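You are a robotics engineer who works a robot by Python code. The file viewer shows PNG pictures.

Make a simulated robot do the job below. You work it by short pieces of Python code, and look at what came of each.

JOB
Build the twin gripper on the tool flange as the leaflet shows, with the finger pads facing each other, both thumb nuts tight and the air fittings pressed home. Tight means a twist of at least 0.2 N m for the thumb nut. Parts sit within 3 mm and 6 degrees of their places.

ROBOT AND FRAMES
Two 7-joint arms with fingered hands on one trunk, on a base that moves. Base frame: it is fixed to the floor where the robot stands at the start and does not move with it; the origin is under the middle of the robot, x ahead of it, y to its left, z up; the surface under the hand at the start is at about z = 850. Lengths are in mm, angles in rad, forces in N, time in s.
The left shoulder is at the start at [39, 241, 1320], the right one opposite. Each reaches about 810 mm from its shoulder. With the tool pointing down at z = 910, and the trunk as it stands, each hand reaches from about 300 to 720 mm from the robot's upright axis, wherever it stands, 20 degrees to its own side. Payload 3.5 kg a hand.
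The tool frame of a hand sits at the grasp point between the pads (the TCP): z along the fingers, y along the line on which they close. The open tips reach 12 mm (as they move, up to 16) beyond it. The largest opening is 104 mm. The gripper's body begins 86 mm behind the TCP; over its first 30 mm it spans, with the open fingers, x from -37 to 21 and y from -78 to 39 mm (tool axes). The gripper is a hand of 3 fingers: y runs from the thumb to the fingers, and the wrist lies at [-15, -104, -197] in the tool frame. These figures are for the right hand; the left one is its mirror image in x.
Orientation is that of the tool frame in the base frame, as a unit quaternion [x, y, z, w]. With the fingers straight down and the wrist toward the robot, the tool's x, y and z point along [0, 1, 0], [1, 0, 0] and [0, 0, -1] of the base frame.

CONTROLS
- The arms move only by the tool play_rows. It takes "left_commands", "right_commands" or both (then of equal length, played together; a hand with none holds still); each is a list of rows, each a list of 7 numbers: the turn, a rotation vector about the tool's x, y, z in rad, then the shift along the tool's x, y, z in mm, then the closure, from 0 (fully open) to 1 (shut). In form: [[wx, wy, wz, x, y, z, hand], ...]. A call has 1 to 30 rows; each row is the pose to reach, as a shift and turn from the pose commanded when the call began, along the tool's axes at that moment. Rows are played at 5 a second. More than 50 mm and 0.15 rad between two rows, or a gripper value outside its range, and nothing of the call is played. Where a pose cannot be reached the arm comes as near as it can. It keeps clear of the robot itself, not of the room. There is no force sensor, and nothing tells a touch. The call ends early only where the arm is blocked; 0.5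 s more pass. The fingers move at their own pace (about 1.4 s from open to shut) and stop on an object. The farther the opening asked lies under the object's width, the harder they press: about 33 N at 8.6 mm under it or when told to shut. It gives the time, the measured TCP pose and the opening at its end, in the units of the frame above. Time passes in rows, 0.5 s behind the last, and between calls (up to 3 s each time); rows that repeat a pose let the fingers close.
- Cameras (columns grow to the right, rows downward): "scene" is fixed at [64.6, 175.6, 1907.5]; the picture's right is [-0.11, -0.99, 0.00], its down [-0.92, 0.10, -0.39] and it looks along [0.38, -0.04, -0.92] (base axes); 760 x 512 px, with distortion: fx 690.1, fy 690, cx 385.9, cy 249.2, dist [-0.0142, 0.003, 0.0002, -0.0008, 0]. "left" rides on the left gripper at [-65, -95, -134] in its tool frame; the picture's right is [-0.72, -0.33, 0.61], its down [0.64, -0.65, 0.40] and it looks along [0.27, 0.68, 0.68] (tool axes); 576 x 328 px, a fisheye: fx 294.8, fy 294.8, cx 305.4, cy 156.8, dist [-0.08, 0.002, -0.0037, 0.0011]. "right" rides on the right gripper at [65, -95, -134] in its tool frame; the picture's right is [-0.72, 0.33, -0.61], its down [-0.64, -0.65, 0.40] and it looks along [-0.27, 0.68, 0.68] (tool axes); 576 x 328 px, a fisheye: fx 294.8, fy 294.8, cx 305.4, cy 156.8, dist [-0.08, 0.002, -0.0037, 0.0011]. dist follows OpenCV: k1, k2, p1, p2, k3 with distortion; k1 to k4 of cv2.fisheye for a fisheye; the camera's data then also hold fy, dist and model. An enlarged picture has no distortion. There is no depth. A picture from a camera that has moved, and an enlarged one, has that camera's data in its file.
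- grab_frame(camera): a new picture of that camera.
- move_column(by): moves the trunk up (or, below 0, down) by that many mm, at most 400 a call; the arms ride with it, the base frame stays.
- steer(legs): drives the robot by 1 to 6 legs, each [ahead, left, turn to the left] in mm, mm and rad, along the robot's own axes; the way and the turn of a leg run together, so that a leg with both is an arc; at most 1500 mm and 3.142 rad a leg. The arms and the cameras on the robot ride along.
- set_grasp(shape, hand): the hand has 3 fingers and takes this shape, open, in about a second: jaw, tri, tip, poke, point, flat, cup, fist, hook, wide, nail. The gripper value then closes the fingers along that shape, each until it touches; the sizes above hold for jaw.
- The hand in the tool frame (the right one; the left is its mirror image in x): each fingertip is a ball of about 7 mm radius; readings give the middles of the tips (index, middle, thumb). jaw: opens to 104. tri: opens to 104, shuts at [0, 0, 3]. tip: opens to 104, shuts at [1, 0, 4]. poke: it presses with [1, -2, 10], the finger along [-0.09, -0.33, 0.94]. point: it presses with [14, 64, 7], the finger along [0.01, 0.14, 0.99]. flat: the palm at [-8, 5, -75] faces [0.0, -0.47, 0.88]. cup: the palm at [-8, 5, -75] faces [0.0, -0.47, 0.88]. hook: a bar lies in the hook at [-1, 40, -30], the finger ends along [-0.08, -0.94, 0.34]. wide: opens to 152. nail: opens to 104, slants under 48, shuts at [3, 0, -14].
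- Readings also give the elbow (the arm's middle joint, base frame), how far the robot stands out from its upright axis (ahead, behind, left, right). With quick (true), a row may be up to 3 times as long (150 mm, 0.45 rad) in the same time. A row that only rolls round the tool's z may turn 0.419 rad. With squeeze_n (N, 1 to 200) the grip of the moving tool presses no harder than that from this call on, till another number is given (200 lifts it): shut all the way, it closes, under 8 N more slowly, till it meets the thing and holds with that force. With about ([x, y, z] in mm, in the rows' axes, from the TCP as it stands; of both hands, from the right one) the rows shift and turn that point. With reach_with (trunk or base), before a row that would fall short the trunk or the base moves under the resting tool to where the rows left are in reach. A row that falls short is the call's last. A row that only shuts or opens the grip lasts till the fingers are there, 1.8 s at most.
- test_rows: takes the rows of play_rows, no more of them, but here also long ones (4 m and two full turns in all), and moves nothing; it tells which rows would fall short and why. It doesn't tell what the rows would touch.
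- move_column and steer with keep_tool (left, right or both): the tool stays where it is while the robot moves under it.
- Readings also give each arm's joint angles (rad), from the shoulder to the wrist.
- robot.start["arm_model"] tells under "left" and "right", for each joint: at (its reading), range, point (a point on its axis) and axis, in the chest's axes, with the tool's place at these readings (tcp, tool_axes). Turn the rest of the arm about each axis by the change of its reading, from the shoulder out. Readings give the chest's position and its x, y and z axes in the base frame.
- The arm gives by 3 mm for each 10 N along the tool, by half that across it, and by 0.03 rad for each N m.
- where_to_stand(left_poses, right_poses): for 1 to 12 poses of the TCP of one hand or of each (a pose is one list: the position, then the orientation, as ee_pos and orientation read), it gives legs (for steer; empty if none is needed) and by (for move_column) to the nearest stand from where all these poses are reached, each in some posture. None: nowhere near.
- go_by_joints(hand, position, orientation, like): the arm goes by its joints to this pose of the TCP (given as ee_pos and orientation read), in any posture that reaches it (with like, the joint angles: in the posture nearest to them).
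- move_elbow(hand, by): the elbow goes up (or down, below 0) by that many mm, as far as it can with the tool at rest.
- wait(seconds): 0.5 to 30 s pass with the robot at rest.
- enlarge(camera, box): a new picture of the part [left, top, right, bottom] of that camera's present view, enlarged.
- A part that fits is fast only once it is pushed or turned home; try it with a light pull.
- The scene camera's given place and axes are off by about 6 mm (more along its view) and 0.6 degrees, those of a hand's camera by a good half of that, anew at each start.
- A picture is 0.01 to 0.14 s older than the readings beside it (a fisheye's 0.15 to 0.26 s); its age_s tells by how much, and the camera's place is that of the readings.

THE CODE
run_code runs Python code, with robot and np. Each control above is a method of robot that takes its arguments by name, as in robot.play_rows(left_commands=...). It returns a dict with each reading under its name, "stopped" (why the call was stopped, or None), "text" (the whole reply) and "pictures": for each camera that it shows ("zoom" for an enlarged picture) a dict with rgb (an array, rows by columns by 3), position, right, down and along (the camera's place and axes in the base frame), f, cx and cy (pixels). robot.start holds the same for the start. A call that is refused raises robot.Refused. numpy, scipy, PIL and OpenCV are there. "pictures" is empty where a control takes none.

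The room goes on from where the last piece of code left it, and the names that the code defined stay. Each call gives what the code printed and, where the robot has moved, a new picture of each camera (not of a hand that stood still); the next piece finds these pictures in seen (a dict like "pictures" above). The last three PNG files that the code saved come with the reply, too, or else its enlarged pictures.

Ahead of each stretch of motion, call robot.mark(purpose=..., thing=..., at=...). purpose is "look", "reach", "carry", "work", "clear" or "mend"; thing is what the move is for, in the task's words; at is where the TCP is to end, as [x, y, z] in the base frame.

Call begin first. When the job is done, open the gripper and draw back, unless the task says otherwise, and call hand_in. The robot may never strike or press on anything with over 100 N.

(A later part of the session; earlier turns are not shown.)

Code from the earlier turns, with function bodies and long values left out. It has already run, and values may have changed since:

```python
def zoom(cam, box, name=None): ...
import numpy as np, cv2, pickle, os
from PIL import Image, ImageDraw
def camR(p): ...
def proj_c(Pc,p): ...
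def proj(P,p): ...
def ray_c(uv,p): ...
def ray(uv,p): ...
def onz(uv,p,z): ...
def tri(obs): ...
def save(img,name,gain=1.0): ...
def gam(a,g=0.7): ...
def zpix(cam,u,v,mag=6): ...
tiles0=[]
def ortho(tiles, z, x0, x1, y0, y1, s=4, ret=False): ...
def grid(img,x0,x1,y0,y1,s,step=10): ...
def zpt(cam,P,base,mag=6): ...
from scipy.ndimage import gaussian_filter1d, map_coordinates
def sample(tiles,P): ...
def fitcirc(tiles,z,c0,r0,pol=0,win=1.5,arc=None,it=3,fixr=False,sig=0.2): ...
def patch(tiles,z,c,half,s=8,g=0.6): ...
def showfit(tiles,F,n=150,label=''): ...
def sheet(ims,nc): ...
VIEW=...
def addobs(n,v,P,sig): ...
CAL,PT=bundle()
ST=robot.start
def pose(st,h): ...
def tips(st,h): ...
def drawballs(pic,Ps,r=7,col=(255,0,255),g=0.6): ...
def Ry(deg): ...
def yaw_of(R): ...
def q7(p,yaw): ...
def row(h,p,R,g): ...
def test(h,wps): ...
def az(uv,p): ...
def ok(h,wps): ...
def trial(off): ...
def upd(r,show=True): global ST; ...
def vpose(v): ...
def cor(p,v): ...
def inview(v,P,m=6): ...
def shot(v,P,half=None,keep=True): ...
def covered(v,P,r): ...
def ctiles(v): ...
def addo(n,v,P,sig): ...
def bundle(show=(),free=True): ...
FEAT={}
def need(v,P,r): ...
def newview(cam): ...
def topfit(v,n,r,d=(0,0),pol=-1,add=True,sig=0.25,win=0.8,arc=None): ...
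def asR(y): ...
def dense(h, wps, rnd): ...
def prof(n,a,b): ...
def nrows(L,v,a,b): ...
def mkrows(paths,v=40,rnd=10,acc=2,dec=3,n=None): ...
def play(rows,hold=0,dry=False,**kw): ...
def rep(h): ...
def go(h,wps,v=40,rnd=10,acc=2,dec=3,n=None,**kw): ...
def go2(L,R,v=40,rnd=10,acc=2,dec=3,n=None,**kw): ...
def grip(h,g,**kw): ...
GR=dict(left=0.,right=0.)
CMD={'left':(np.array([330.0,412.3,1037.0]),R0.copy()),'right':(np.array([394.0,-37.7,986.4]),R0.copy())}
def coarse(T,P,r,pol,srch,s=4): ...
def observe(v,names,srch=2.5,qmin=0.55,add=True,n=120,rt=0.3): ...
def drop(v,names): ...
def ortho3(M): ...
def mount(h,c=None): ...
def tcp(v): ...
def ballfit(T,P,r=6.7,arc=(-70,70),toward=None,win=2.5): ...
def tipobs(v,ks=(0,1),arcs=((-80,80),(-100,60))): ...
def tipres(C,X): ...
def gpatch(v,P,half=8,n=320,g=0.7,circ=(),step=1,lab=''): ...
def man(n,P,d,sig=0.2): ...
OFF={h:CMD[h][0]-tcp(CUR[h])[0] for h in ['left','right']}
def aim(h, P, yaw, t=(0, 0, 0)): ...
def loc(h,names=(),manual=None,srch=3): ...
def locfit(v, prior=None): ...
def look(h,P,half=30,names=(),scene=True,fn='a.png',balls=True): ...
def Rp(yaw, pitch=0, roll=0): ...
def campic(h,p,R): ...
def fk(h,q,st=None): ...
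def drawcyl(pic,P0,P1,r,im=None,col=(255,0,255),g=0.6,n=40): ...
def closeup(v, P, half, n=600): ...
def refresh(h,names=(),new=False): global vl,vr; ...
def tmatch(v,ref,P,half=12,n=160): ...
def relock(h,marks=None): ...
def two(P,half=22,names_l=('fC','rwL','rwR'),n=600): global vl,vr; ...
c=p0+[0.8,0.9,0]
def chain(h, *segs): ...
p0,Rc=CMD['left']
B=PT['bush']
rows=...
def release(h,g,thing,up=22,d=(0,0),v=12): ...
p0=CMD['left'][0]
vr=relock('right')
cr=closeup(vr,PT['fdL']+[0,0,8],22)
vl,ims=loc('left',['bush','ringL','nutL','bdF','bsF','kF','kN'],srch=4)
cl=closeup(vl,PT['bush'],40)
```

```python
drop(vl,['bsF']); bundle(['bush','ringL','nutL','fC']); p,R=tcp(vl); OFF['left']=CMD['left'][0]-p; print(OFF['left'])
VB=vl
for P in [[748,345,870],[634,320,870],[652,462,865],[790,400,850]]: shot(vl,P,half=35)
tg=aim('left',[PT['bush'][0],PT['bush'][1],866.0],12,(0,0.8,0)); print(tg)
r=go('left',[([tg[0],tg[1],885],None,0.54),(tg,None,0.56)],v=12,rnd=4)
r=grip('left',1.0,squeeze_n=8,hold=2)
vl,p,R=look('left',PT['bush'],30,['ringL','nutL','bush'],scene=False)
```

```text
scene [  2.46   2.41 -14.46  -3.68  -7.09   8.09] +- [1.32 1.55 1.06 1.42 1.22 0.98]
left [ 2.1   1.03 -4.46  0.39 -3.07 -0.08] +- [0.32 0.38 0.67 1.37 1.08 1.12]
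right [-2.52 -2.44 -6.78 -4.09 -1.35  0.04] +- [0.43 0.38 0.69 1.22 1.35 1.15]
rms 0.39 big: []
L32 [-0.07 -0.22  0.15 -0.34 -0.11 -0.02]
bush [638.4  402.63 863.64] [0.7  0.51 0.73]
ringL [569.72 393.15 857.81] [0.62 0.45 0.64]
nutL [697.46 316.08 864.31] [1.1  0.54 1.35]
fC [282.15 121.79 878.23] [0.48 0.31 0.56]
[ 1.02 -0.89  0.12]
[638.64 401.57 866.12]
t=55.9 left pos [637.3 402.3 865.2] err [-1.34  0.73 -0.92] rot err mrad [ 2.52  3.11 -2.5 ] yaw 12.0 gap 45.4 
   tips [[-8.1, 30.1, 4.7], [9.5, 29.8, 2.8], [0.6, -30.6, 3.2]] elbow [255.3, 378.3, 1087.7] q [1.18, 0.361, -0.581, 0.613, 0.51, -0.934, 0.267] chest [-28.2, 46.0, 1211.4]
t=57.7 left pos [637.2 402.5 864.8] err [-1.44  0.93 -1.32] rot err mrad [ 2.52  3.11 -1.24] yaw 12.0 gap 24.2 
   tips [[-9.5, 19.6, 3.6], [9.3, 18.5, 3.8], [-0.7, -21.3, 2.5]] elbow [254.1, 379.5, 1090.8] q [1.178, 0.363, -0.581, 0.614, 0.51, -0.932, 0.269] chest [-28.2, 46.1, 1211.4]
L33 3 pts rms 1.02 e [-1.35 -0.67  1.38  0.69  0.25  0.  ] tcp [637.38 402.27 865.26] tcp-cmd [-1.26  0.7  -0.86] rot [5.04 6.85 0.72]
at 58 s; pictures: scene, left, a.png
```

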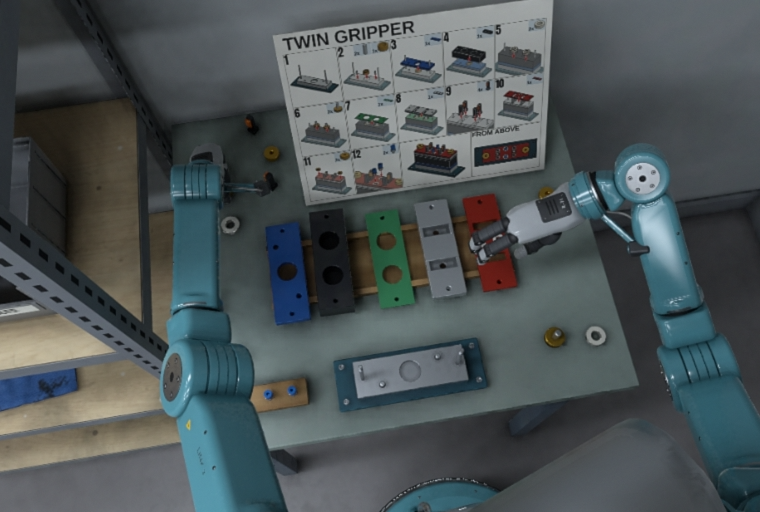

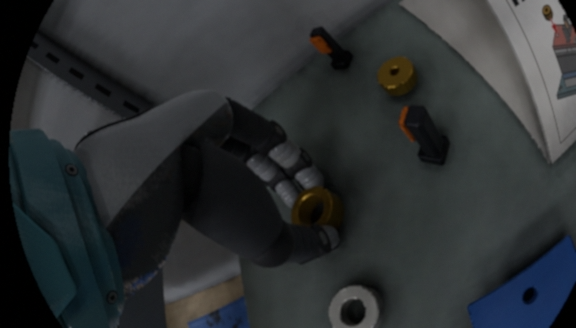

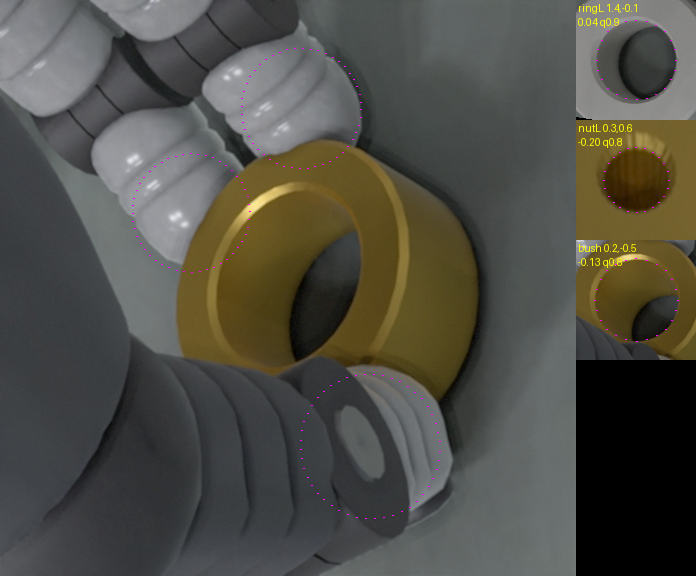

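```python
drop(vl,['bush'])
OFF['left']=np.array([0.9,0.0,1.2])
tg=aim('left',PT['fC']+[0,0,21],-20,(0,0.5,0))
robot.mark(purpose='carry',thing='brass centring ring',at=[282,122,891])
p0=CMD['left'][0]
r=go('left',[(p0+[-3,-2,35],),([560,340,945],2),([400,180,940],-18),([310,128,918],-20),(tg+[0,0,10],-20),(tg,-20)],v=38,rnd=10,acc=3,dec=5,hold=1)
cl,cr=two(PT['fC']+[0,0,10],half=30,names_l=('rwL','rwR'))
p,R=tcp(vl); top=p+R@[0,0.5,0.8]; bot=p+R@[0,0.5,15.3]
save(sheet([drawcyl(c,PT['fC'],PT['fC'],16.3,drawcyl(c,top,bot,15.9,n=80),(0,255,0),n=80) for c in (cl,cr)],2),'a.png')
print(cl['right'],cr['right'])
```

```text
t=61.6 left pos [281.9 120.8 899.8] err [-0.68 -1.16 -0.63] rot err mrad [0.49 2.79 0.87] yaw -20.0 gap 24.3 
   tips [[-9.5, 17.9, 3.6], [9.3, 18.5, 3.8], [-0.7, -21.3, 2.5]] elbow [122.4, 409.3, 962.9] q [0.546, 0.49, -0.955, 2.44, 0.22, -1.744, 0.819] chest [-28.2, 46.1, 1211.4]
R35 match [0.93, 0.87, 0.72] shift [-0.08  0.12  0.04  0.14  0.19 -0.16] rms 0.71
[ 0.25 -0.97  0.  ] [ 0.97  0.25 -0.  ]
at 62 s; pictures: scene, left, a.png
```

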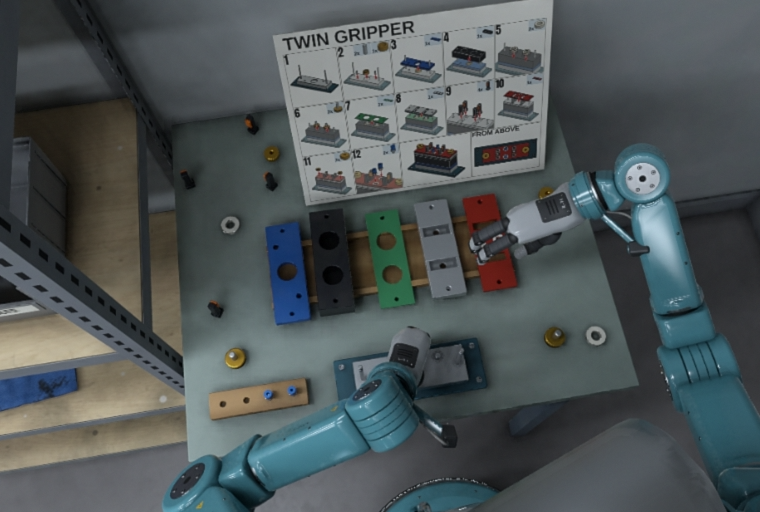

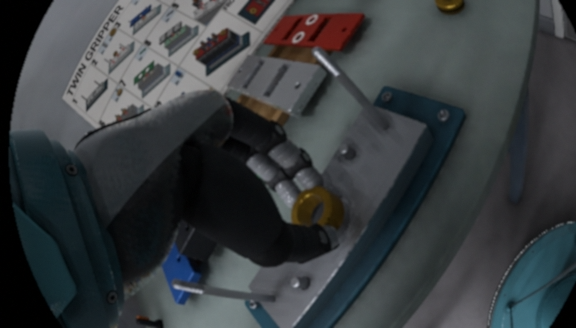

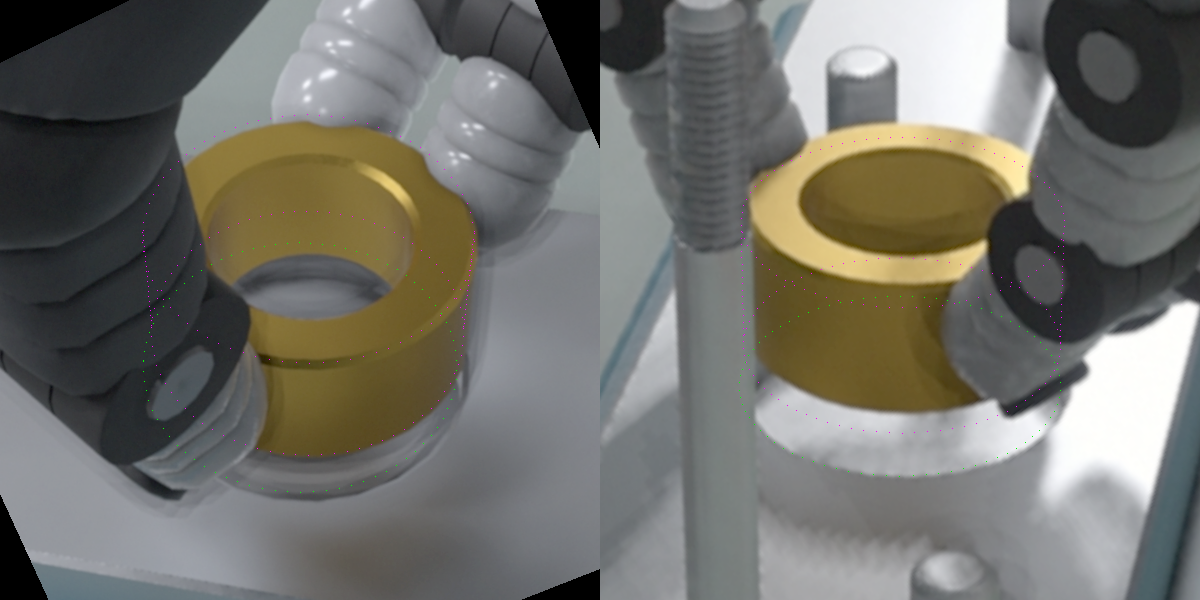

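```python
def arcfit(v,P,r,arc=None,pol=0,win=2.0,fixr=True,c0=None):
    pos,_=vpose(v); a0=np.degrees(np.arctan2(pos[1]-P[1],pos[0]-P[0])); need(v,P,r+3)
    return fitcirc(ctiles(v),P[2],P if c0 is None else c0,r,pol,win=win,it=5,fixr=fixr,arc=None if arc is None else (a0+arc[0],a0+arc[1]))
def triw(items):
    A=np.zeros((3,3)); b=np.zeros(3); L=[]
    for v,c in items:
        pos,_=vpose(v); d=c-pos; d/=np.linalg.norm(d); M=np.eye(3)-np.outer(d,d); A+=M; b+=M@pos; L.append((pos,d))
    X=np.linalg.solve(A,b); return X,np.array([np.linalg.norm(np.cross(X-p,d)) for p,d in L])
def circ2(P,r,spec,pol=0,win=2.0,it=2,name=''):
    # spec: {view: arc}
    P=np.array(P,float); cs={v:None for v in spec}
    for k in range(it):
        Fs={v:arcfit(v,P,r,a,pol,win if k==0 else 0.9,c0=cs[v]) for v,a in spec.items()}
        P,res=triw([(v,F['c']) for v,F in Fs.items()])
        for v,F in Fs.items():
            pos,_=vpose(v); d=F['c']-pos; cs[v]=pos+d*(P[2]-pos[2])/d[2]
    print(name,P,'res',res,'q',[round(F['q'],2) for F in Fs.values()]); return P,Fs
def drawE(pic,Fs,v,im=None):
    im=Image.fromarray(gam(pic['rgb'],0.6)) if im is None else Image.fromarray(im); d=ImageDraw.Draw(im)
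    for F in Fs:
        for u in proj(F[v]['E'],pic): d.point([tuple(u),(u[0]+1,u[1])],fill=(255,0,0))
    return np.array(im)
A,Fa=circ2(top,9.95,{vl:(-30,250),vr:(-200,60)},name='ring top')
Bb,Fb=circ2(A-[0,0,13.6],15.9,{vl:(-15,80),vr:(-70,35)},name='ring bottom')
Cc,Fc=circ2(PT['fC'],16.8,{vl:(-30,75),vr:(-70,70)},name='recess',win=1.2)
save(sheet([drawE(c,[Fa,Fb,Fc],v) for c,v in ((cl,vl),(cr,vr))],2),'a.png')
```

```text
ring top [282.74 120.04 898.01] res [0.53 0.53] q [0.43, 0.13]
ring bottom [282.08 120.61 884.16] res [0.15 0.15] q [0.9, 0.32]
recess [282.37 121.65 878.25] res [0.55 0.55] q [0.82, 0.82]
at 62 s; pictures: a.png
```

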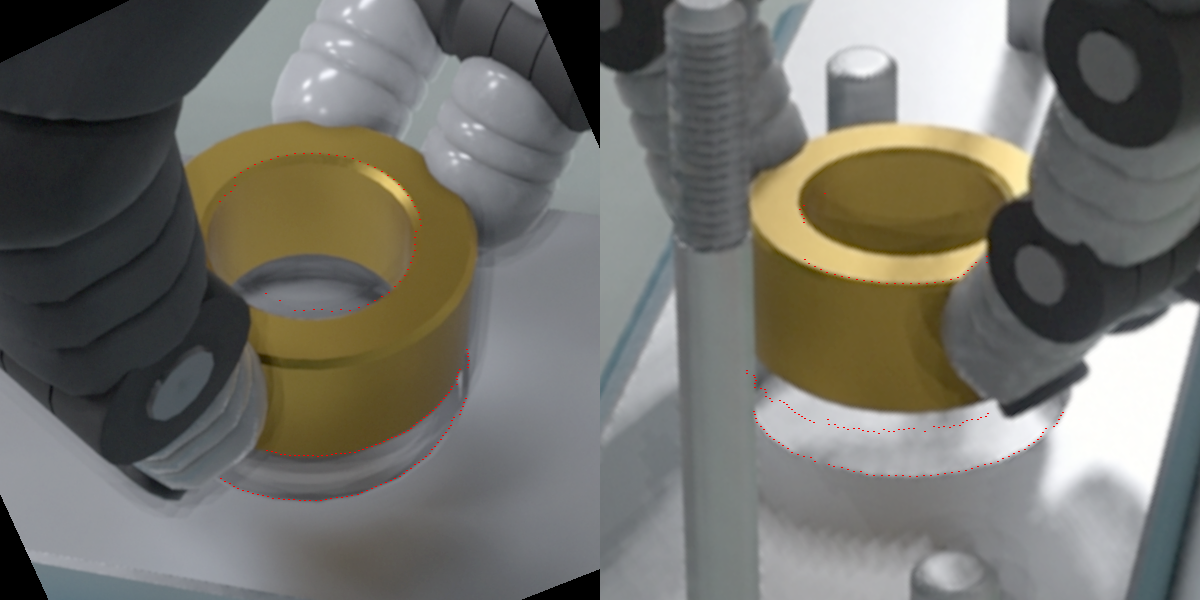

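```python
def pick(ul,ur):
    X,res=tri([(ul,cl),((ur[0]-cl['rgb'].shape[1],ur[1]),cr)]); print('pick',X,res); return X
addo('fC',vl,Fc[vl]['c'],0.15); locfit(vl); cl=closeup(vl,PT['fC']+[0,0,10],30)
cl0=cl
A,Fa=circ2(np.array([282.3,120.8,900.5]),10.4,{vl:(60,240),vr:(-200,-50)},name='ring top',win=1.5)
Bb,Fb=circ2(A-[0,0,14.3],15.9,{vl:(-15,80),vr:(-70,35)},name='ring bottom',win=2)
Cc,Fc=circ2(PT['fC'],16.8,{vl:(-30,75),vr:(-70,70)},name='recess',win=1.2)
save(sheet([drawE(c,[Fa,Fb,Fc],v) for c,v in ((cl,vl),(cr,vr))],2),'a.png')
```

```text
L34 1 pts rms 0.08 e [ 0.14  0.37  0.17  0.31 -0.21  0.19] tcp [282.31 121.67 899.18] tcp-cmd [-0.26 -0.29 -1.25] rot [3.02 5.19 0.35]
ring top [282.31 121.29 899.75] res [0.54 0.54] q [0.8, 0.92]
ring bottom [282.44 121.45 885.25] res [0.61 0.61] q [0.88, 0.87]
recess [282.45 121.97 878.23] res [0.33 0.33] q [0.83, 0.77]
at 62 s; pictures: a.png
```

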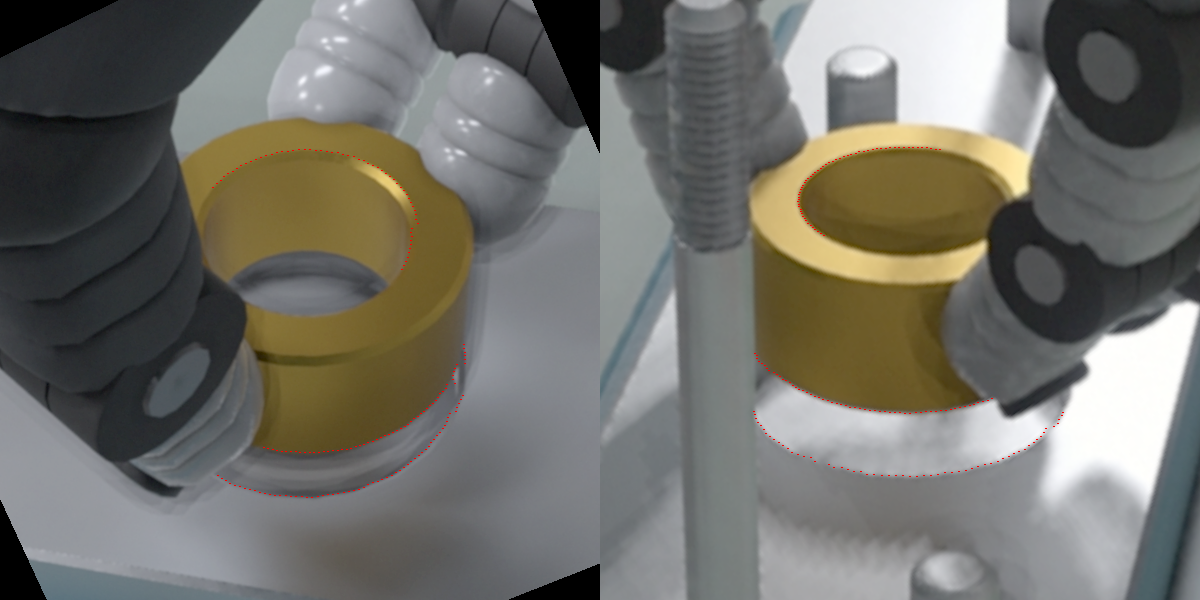

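```python
p0=CMD['left'][0]; c=p0+[0.0,0.5,0]
r=go('left',[(c+[0,0,-2],),(c+[0,0,-8.3],)],v=3,rnd=1)
release('left',0.55,'brass centring ring',26)
upd(robot.wait(seconds=0.5),False) if False else None
cl,cr=two(PT['fC']+[0,0,6],half=30,names_l=('rwL','rwR'))
save(sheet([drawcyl(c,PT['fC'],PT['fC']+[0,0,11],15.9,None,(0,255,0),n=80) for c in (cl,cr)],2),'a.png')
```

```text
t=63.0 left pos [281.9 122.  892.7] err [-0.68 -0.46  0.57] rot err mrad [-0.66  4.42  0.87] yaw -20.0 gap 24.3 
   tips [[-9.5, 17.9, 3.6], [9.3, 18.5, 3.8], [-0.7, -21.3, 2.5]] elbow [119.5, 412.4, 962.7] q [0.531, 0.503, -0.96, 2.428, 0.209, -1.712, 0.815] chest [-28.2, 46.0, 1211.4]
t=65.8 left pos [282.3 123.8 917.1] err [-0.28  1.34 -1.03] rot err mrad [-0.66  4.42  0.87] yaw -20.0 gap 45.9 
   tips [[-8.3, 29.6, 3.3], [9.0, 29.6, 4.3], [0.0, -31.2, 2.5]] elbow [135.9, 401.9, 966.4] q [0.578, 0.471, -0.923, 2.473, 0.264, -1.812, 0.813] chest [-28.2, 46.0, 1211.4]
L36 2 pts rms 0.12 e [-0.49 -0.29 -0.64  0.03  1.52 -0.75] tcp [281.21 123.19 917.98] tcp-cmd [-1.36  0.73 -0.15] rot [ 2.4   6.68 -0.75]
R37 match [0.92, 0.83, 0.75] shift [-0.01  0.07 -0.06  0.01 -0.06 -0.02] rms 0.48
at 66 s; pictures: scene, left, a.png
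```

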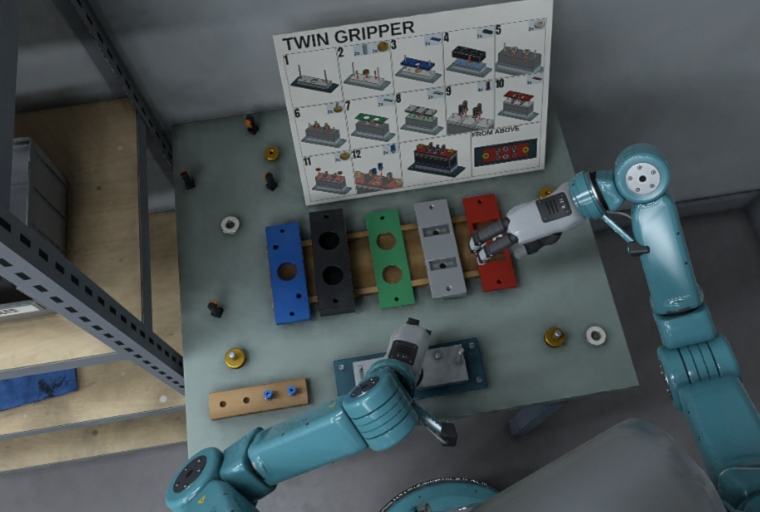

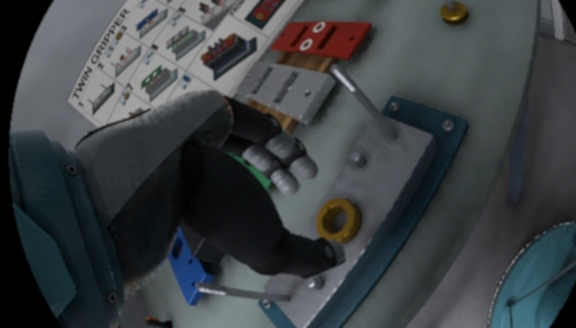

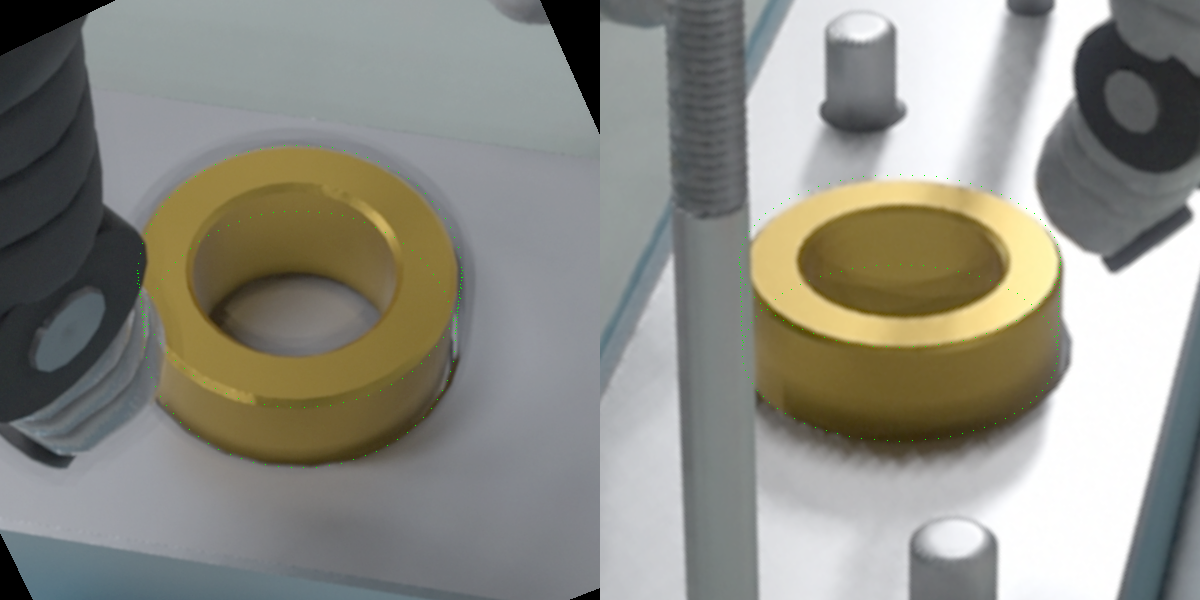

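```python
TS=[cor(z,'S') for z in tiles0]
def edge(T,P0,P1,win=3,n=40):
    P0=np.array(P0,float);P1=np.array(P1,float); t=P1-P0; t/=np.linalg.norm(t); nrm=np.array([-t[1],t[0],0])
    s=np.linspace(0,1,n)[:,None,None]; o=np.arange(-win,win,0.05)
    P=P0+s*(P1-P0)+o[None,:,None]*nrm
    g=np.linalg.norm(gaussian_filter1d(np.sqrt(sample(T,P)),4,axis=1,order=1,mode='nearest'),axis=2)
    return o,g.mean(0)
def frame(a,b):
    c=(a+b)/2; u=(a-b)*[1,1,0]; u/=np.linalg.norm(u); return c,u,np.array([-u[1],u[0],0])
from scipy.signal import find_peaks
PL={}
for nm,a,b in [('blue','bsF','bsN'),('black','ksF','ksN'),('green','gsF','gsN'),('grey','ysF','ysN'),('red','rsF','rsN')]:
    c,u,w=frame(PT[a],PT[b]); PL[nm]=(c,u,w); print(nm,c,'ang %.2f'%np.degrees(np.arctan2(u[1],u[0])),'len %.1f'%np.linalg.norm(PT[a]-PT[b]))
    for lab,P0,P1,base in [('left',c+w*27-u*70,c+w*27+u*70,27),('right',c-w*27+u*70,c-w*27-u*70,27),('far',c+u*83+w*20,c+u*83-w*20,83),('near',c-u*83-w*20,c-u*83+w*20,83)]:
        o,g=edge(TS,P0,P1,4); pk=find_peaks(g,height=g.max()*0.4)[0]; print('   ',lab,(base+o[pk]).round(2))
p,R=tcp(vl)
shot(vr,p+[0,0,40],half=70); c=closeup(vr,p+[0,0,40],65,800); c=dict(c); 
# rectify on the finger's plane (tool x=-9), axes: tool y to the right, -z up
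def toolplane(v,p,R,x,y0,y1,z0,z1,s=6):
    Y,Z=np.meshgrid(np.arange(y0,y1,1/s),np.arange(z0,z1,1/s))
    im=Image.fromarray(gam(np.clip(sample(ctiles(v),p+np.stack([np.full_like(Y,x),Y,Z],-1)@R.T),0,255),0.55)); d=ImageDraw.Draw(im)
    for y in range(int(np.ceil(y0/10))*10,y1,10):
        d.text(((y-y0)*s,0),str(y),fill=(255,255,0))
        for z in range(int(np.ceil(z0/10))*10,z1,10): d.ellipse([(y-y0)*s-1,(z-z0)*s-1,(y-y0)*s+1,(z-z0)*s+1],fill=(255,0,0))
    for z in range(int(np.ceil(z0/10))*10,z1,10): d.text((0,(z-z0)*s),str(z),fill=(255,255,0))
    return np.array(im)
save(sheet([toolplane(vr,p,R,-17,-10,80,-100,20),toolplane(vr,p,R,-9,-80,10,-100,20)],2),'a.png')
```

```text
blue [467.96 299.9  872.97] ang 2.91 len 146.0
    left [27.8]
    right [27.3  27.95 28.9 ]
    far [85.]
    near [84.9]
black [473.78 226.31 896.95] ang 1.05 len 146.2
    left [27.85]
    right [28.  28.7]
    far [84.9]
    near [83.85]
green [476.98 132.16 862.43] ang 2.96 len 146.2
    left [27.95]
    right [28.2]
    far [85.35]
    near [84.9]
grey [481.55  48.18 874.87] ang 3.20 len 145.7
    left [27.55 29.45]
    right [27.95]
    far [84.7]
    near [83.7  84.55]
red [486.01 -35.83 866.52] ang 2.97 len 146.0
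    left [28.15 28.85]
    right [28.]
    far [84.7]
    near [85.25 86.65]
at 66 s; pictures: a.png
```

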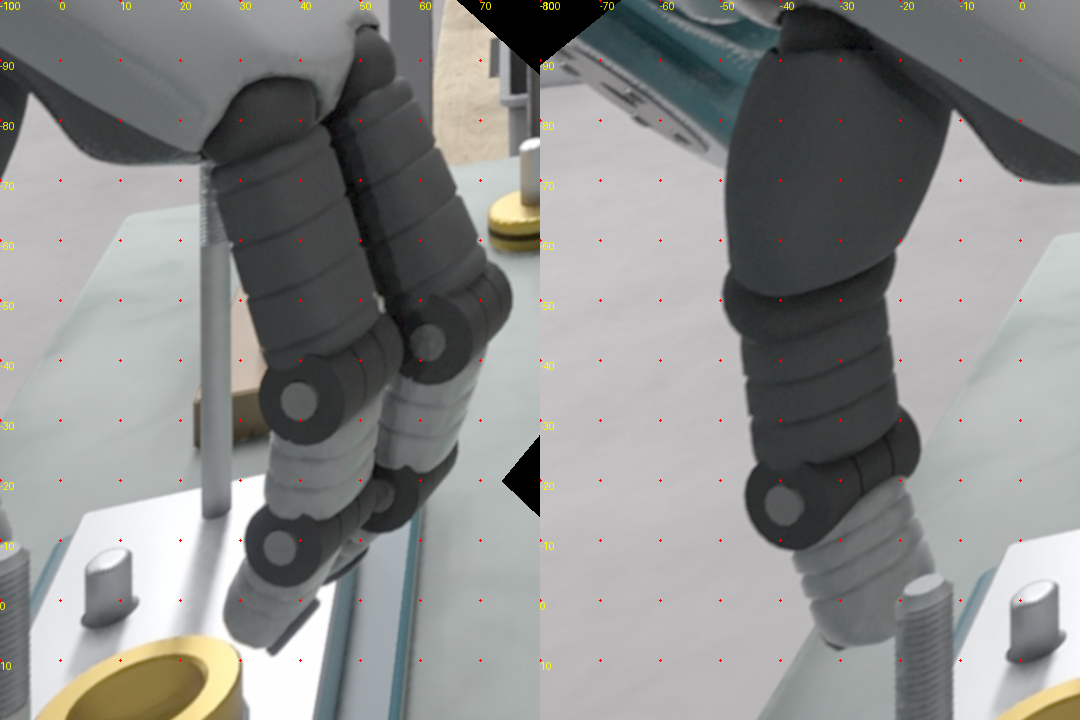

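```python
robot.mark(purpose='reach',thing='blue plate',at=[468,322,872])
r=go('left',[([345,140,935],-14,0.0)],v=16,hold=2)
vl,_=loc('left',['rwL','rwR','gN','gF']); locfit(vl); vr=relock('right')
p,R=tcp(vl)
shot(vr,p+R@[0,55,-30],half=50); shot(vr,p+R@[0,-55,-30],half=50)
save(sheet([toolplane(vr,p,R,-17,20,110,-100,20),toolplane(vr,p,R,0.5,20,110,-100,20),toolplane(vr,p,R,-9,-100,-10,-100,20)],3),'a.png')
print(R.T@(vpose(vr)[0]-p))
```

```text
t=67.8 left pos [346.  139.7 934.4] err [ 1.  -0.3 -0.6] rot err mrad [0.34 2.81 0.55] yaw -14.0 gap 103.0 
   tips [[-9.4, 58.1, 3.1], [7.9, 59.3, 4.2], [-0.4, -60.0, 2.5]] elbow [157.7, 398.8, 980.4] q [0.675, 0.443, -0.801, 2.314, 0.347, -1.801, 0.787] chest [-28.3, 46.1, 1211.4]
L38 3 pts rms 0.20 e [-0.27 -0.22 -0.63 -0.79  0.84  0.55] tcp [344.57 140.   934.84] tcp-cmd [-0.43  0.   -0.16] rot [0.56 4.17 2.36]
R39 match [0.89, 0.66, 0.73] shift [ 0.05 -0.01  0.01 -0.04  0.03 -0.13] rms 0.55
[-302.4    90.08 -150.41]
at 68 s; pictures: scene, left, a.png
```

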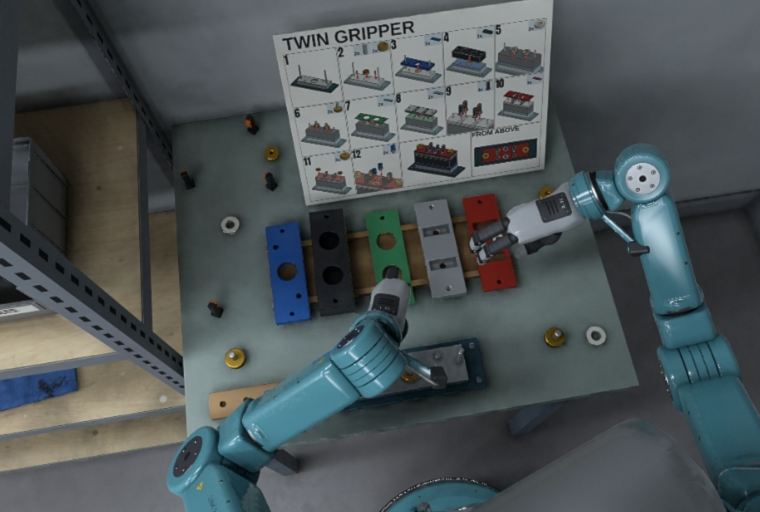

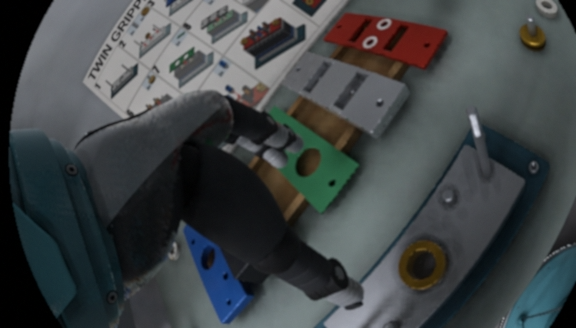

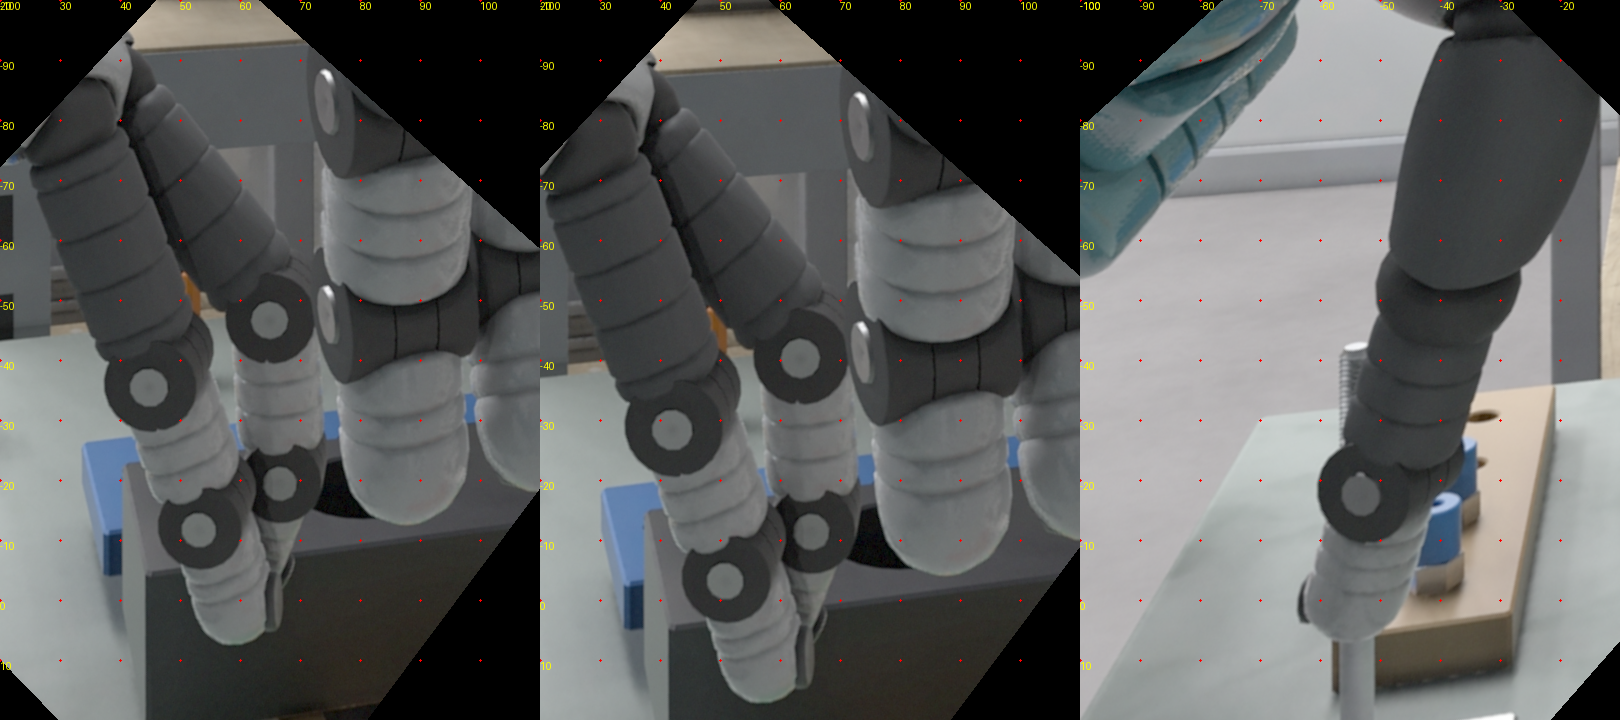

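```python
newview('scene'); VIEW['S']['tiles']=list(tiles0)
zs=robot.enlarge(camera='scene',box=[0,200,240,420])['pictures']['zoom']; zs=cor(zs,'S')
zr=shot(vr,[373,515,1050],half=160,keep=False)
save(sheet([gam(zs['rgb']),gam(zr['rgb'])],2),'a.png')
```

```text
at 68 s; pictures: a.png
```

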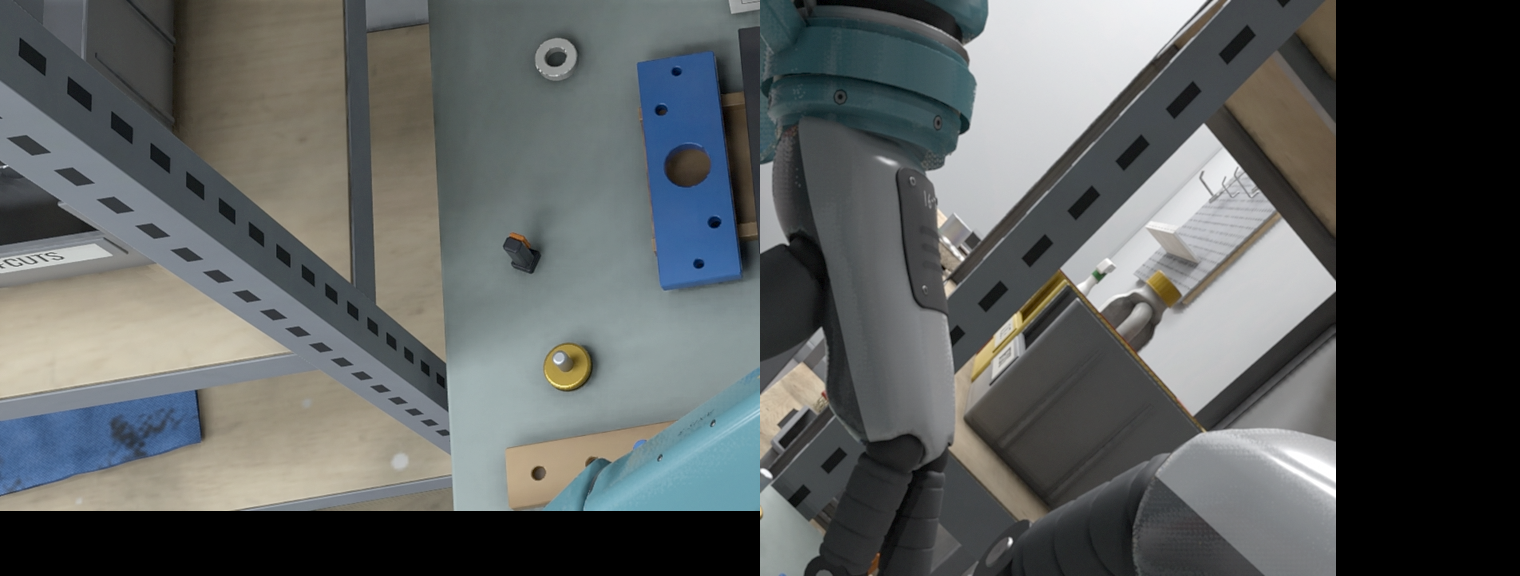

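```python
def inter(p1,a1,p2,a2):
    d1=np.array([np.cos(np.radians(a1)),np.sin(np.radians(a1))]); d2=np.array([np.cos(np.radians(a2)),np.sin(np.radians(a2))])
    t=np.linalg.solve(np.c_[d1,-d2],p2[:2]-p1[:2]); return p1[:2]+t[0]*d1
s_far=az([(20,0),(445,360)],zs); s_cor=az([(0,75),(447,408)],zs); s_near=az([(0,160),(448,450)],zs)
r_far=az([(1325-760,0),(960-760,365)],zr); r_cor=az([(1235-760,0),(950-760,300)],zr)
print(s_far,s_cor,s_near,r_far,r_cor)
Pf=inter(zs['position'],s_far.mean(),zr['position'],r_far.mean()); Pc=inter(zs['position'],s_cor.mean(),zr['position'],r_cor.mean()); print(Pf,Pc)
def ony(uv,p,y):
    d=ray(uv,p); o=p['position']; return o+d*((y-o[1])/d[:,1])[:,None]
print(ony([(1205-760,125),(1335-760,275),(1260-760,90)],zr,Pf[1]+5))
print(ony([(352,200),(370,200)],zs,Pf[1]+5))
```

```text
[45.48 45.44] [48.87 48.71] [52.27 51.87] [88.39 88.57] [91.41 91.43]
[378.13 500.69] [343.42 501.5 ]
[[ 380.76  505.69 1189.65]
 [ 500.45  505.69 1190.54]
 [ 389.09  505.69 1222.22]]
[[436.45 505.69 954.79]
 [448.76 505.69 920.03]]
at 68 s; pictures: none, as the robot has not moved
```

```python
OFF['left']=np.array([0.8,-0.3,0.6])
r=go('left',[([430,225,950],-55),([469,300,935],-87.1),([469,312,918],-87.1)],v=40,rnd=12,hold=1)
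p,R,J=fk('left',ST['left_joint angles']); print(J[3:6])
FEAT['bC']=dict(r=16.3,pol=0); PT['bC']=PL['blue'][0].copy()
vl,ims=loc('left',['bsN','bdN','bsF','bdF','kN','kF','ksN','gN','gF','gsN']); locfit(vl)
save(sheet(ims,5),'a.png')
```

```text
t=70.7 left pos [469.9 312.7 918.1] err [0.9 0.7 0.1] rot err mrad [-2.1   3.95  3.37] yaw -87.1 gap 103.0 
   tips [[-8.7, 57.3, 2.7], [7.9, 59.3, 4.2], [-0.4, -60.0, 2.5]] elbow [205.3, 455.2, 1076.0] q [1.03, 0.649, -0.627, 1.194, 1.517, -1.581, -1.227] chest [-28.1, 46.0, 1211.3]
[[ 203.26  455.44 1072.82]
 [ 296.87  457.65 1073.88]
 [ 477.61  417.53 1113.54]]
L40 6 pts rms 0.42 e [-0.99 -0.6   1.27 -0.82  0.49  0.1 ] tcp [468.76 311.69 917.57] tcp-cmd [-0.24 -0.31 -0.43] rot [0.78 1.89 3.96]
at 71 s; pictures: scene, left, a.png
```

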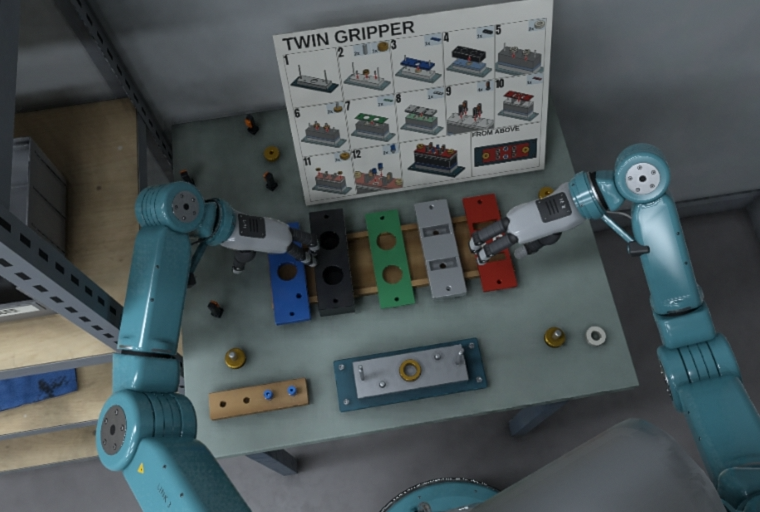

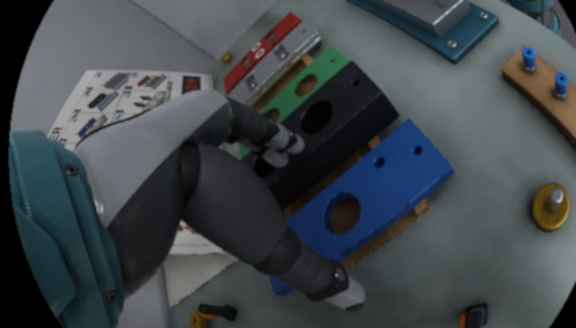

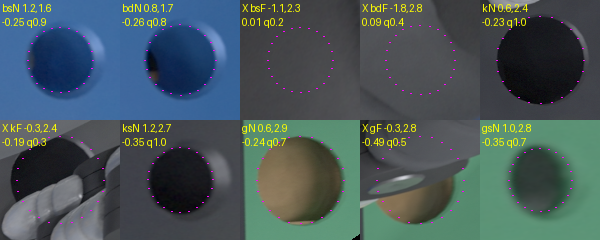

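```python
bundle(['bsN','bdN','kN','fC']); p,R=tcp(vl); OFF['left']=CMD['left'][0]-p; print(OFF['left'])
c,u,w=frame(PT['bsF'],PT['bsN']); print(c)
upd(robot.move_elbow(hand='left',by=-25),False); rep('left')
o=OFF['left']; x0=c[0]
def at(dy,z): return c*[1,1,0]+w*dy+[0,0,z]+o
r=go('left',[(at(27.5,905),),(at(28,885.2),)],v=12,rnd=4,hold=1)
p,R,J=fk('left',ST['left_joint angles']); print(J[3:6])
vl,ims=loc('left',['bsN','bdN','kN','ksN']); p,R=locfit(vl)
e=shot('S',p+R@[0,60,-10],keep=False); z=shot(vl,p+R@[0,60,0],half=30)
save(sheet([gam(e['rgb'],0.5),gam(z['rgb'],0.5)],2),'a.png')
```

```text
scene [  2.54   2.27 -14.81  -3.56  -7.18   8.06] +- [1.28 1.49 1.   1.35 1.17 0.89]
left [ 2.04  1.   -4.36  0.16 -2.83 -0.28] +- [0.3  0.35 0.58 1.24 1.   1.04]
right [-2.51 -2.46 -6.6  -4.25 -1.2  -0.07] +- [0.42 0.38 0.64 1.18 1.31 1.12]
rms 0.38 big: []
L40 [-0.68 -0.32  1.06 -1.16  0.23 -0.04]
L38 [-0.12 -0.29 -0.69 -0.81  0.8   0.63]
bsN [395.46 296.28 872.57] [0.43 0.31 0.58]
bdN [424.25 283.75 872.52] [0.43 0.31 0.58]
kN [444.22 225.69 896.43] [0.41 0.29 0.5 ]
fC [282.41 121.76 877.98] [0.42 0.29 0.51]
[-0.09  0.08  0.59]
[468.42 300.01 872.57]
t=71.5 left pos [469.8 312.4 918.1] err [0.8 0.4 0.1] rot err mrad [-2.1   3.95  7.37] yaw -87.1 gap 103.0 
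   tips [[-8.7, 57.3, 2.7], [7.9, 59.3, 4.2], [-0.4, -60.0, 2.5]] elbow [205.8, 435.7, 1054.0] q [0.96, 0.548, -0.403, 1.197, 1.34, -1.707, -1.241] chest [-26.7, 45.9, 1210.6]
t=73.0 left pos [467.6 327.8 885.7] err [ 0.7  -0.25 -0.09] rot err mrad [-0.1   4.    5.37] yaw -87.1 gap 103.0 
   tips [[-8.7, 57.3, 2.7], [7.9, 59.3, 4.2], [-0.4, -60.0, 2.5]] elbow [200.3, 438.0, 1044.8] q [0.922, 0.559, -0.403, 1.131, 1.332, -1.665, -1.333] chest [-26.8, 46.0, 1210.7]
[[ 198.83  436.97 1044.55]
 [ 291.76  448.16 1041.82]
 [ 476.21  434.02 1082.18]]
L41 4 pts rms 0.23 e [-0.77 -0.08  0.04 -0.03  0.71 -0.39] tcp [466.51 328.22 886.23] tcp-cmd [-0.39  0.17  0.43] rot [1.07 1.67 4.99]
at 73 s; pictures: scene, left, a.png
```

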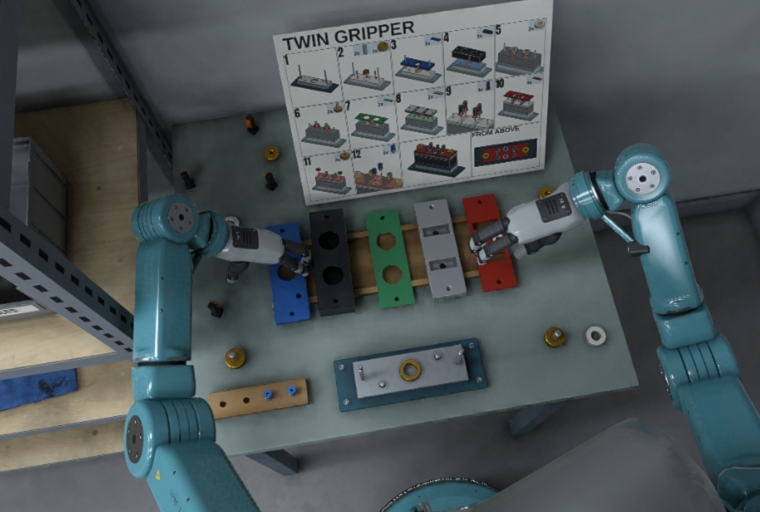

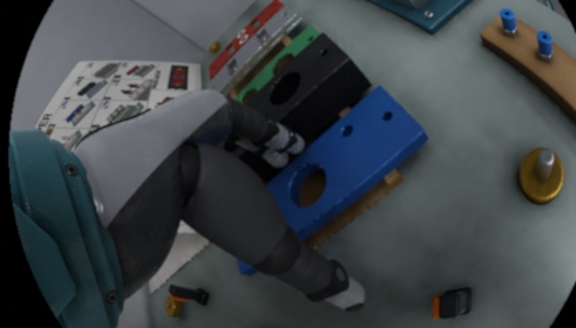

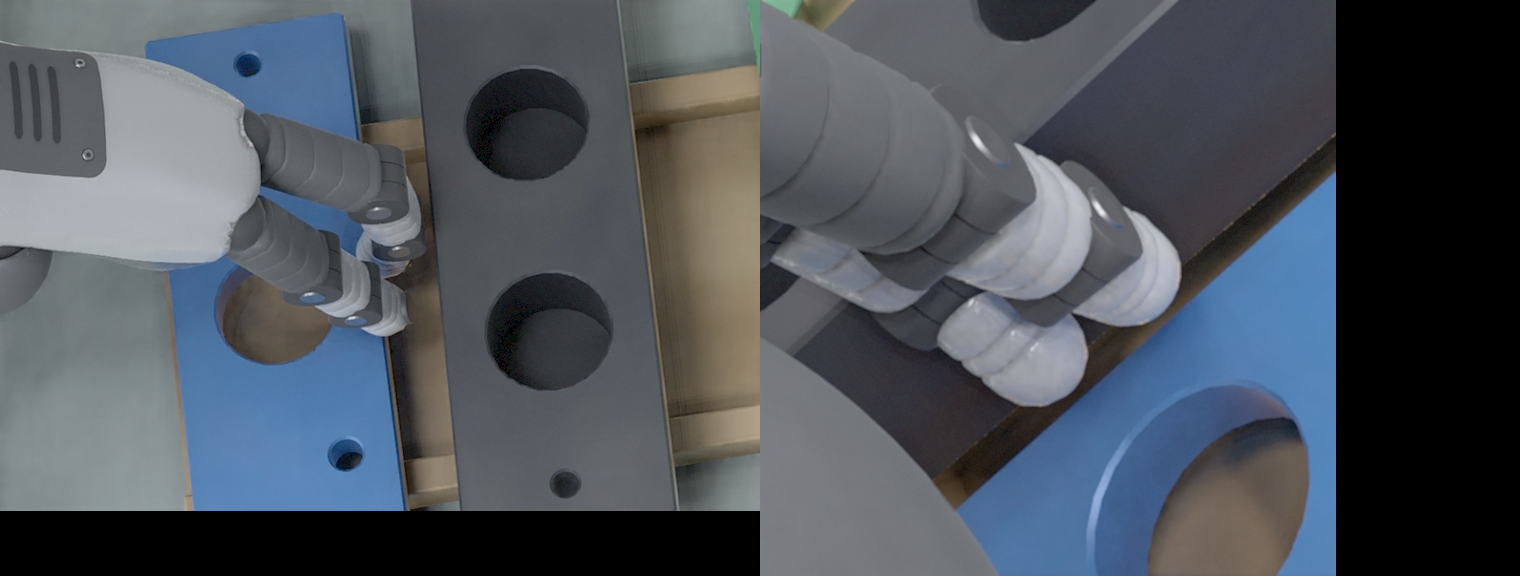

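```python
o=np.array([0.3,-0.1,0.0])
rows=chain('left',([(at(22,882.5),),(at(22,871.0),)],dict(v=4,rnd=1.5)),([(at(13,871.0),None,0.42)],dict(n=5)))
rows+=[(rows[-1][0],rows[-1][1],1.0)]
r=play({'left':rows},hold=2,squeeze_n=20)
vl,_=loc('left',['kN','ksN','gN'],srch=7); p,R=tcp(vl); print(p)
e=shot('S',p,keep=False,half=100); z=shot(vl,p+[-30,0,0],half=70)
save(sheet([gam(e['rgb'],0.6),gam(z['rgb'],0.6)],2),'a.png'); drop(vl,['kN','ksN'])
```

```text
t=76.9 left pos [468.9 312.3 870. ] err [ 0.84 -0.59 -1.  ] rot err mrad [-2.   -0.05 -4.62] yaw -87.1 gap 48.7 
   tips [[-7.6, 33.5, 3.6], [7.6, 33.0, 3.2], [-0.2, -31.2, 3.6]] elbow [201.2, 427.1, 1040.7] q [0.908, 0.525, -0.419, 1.119, 1.312, -1.63, -1.342] chest [-26.6, 46.1, 1210.7]
[467.85 312.82 870.01]
at 77 s; pictures: scene, left, a.png
```

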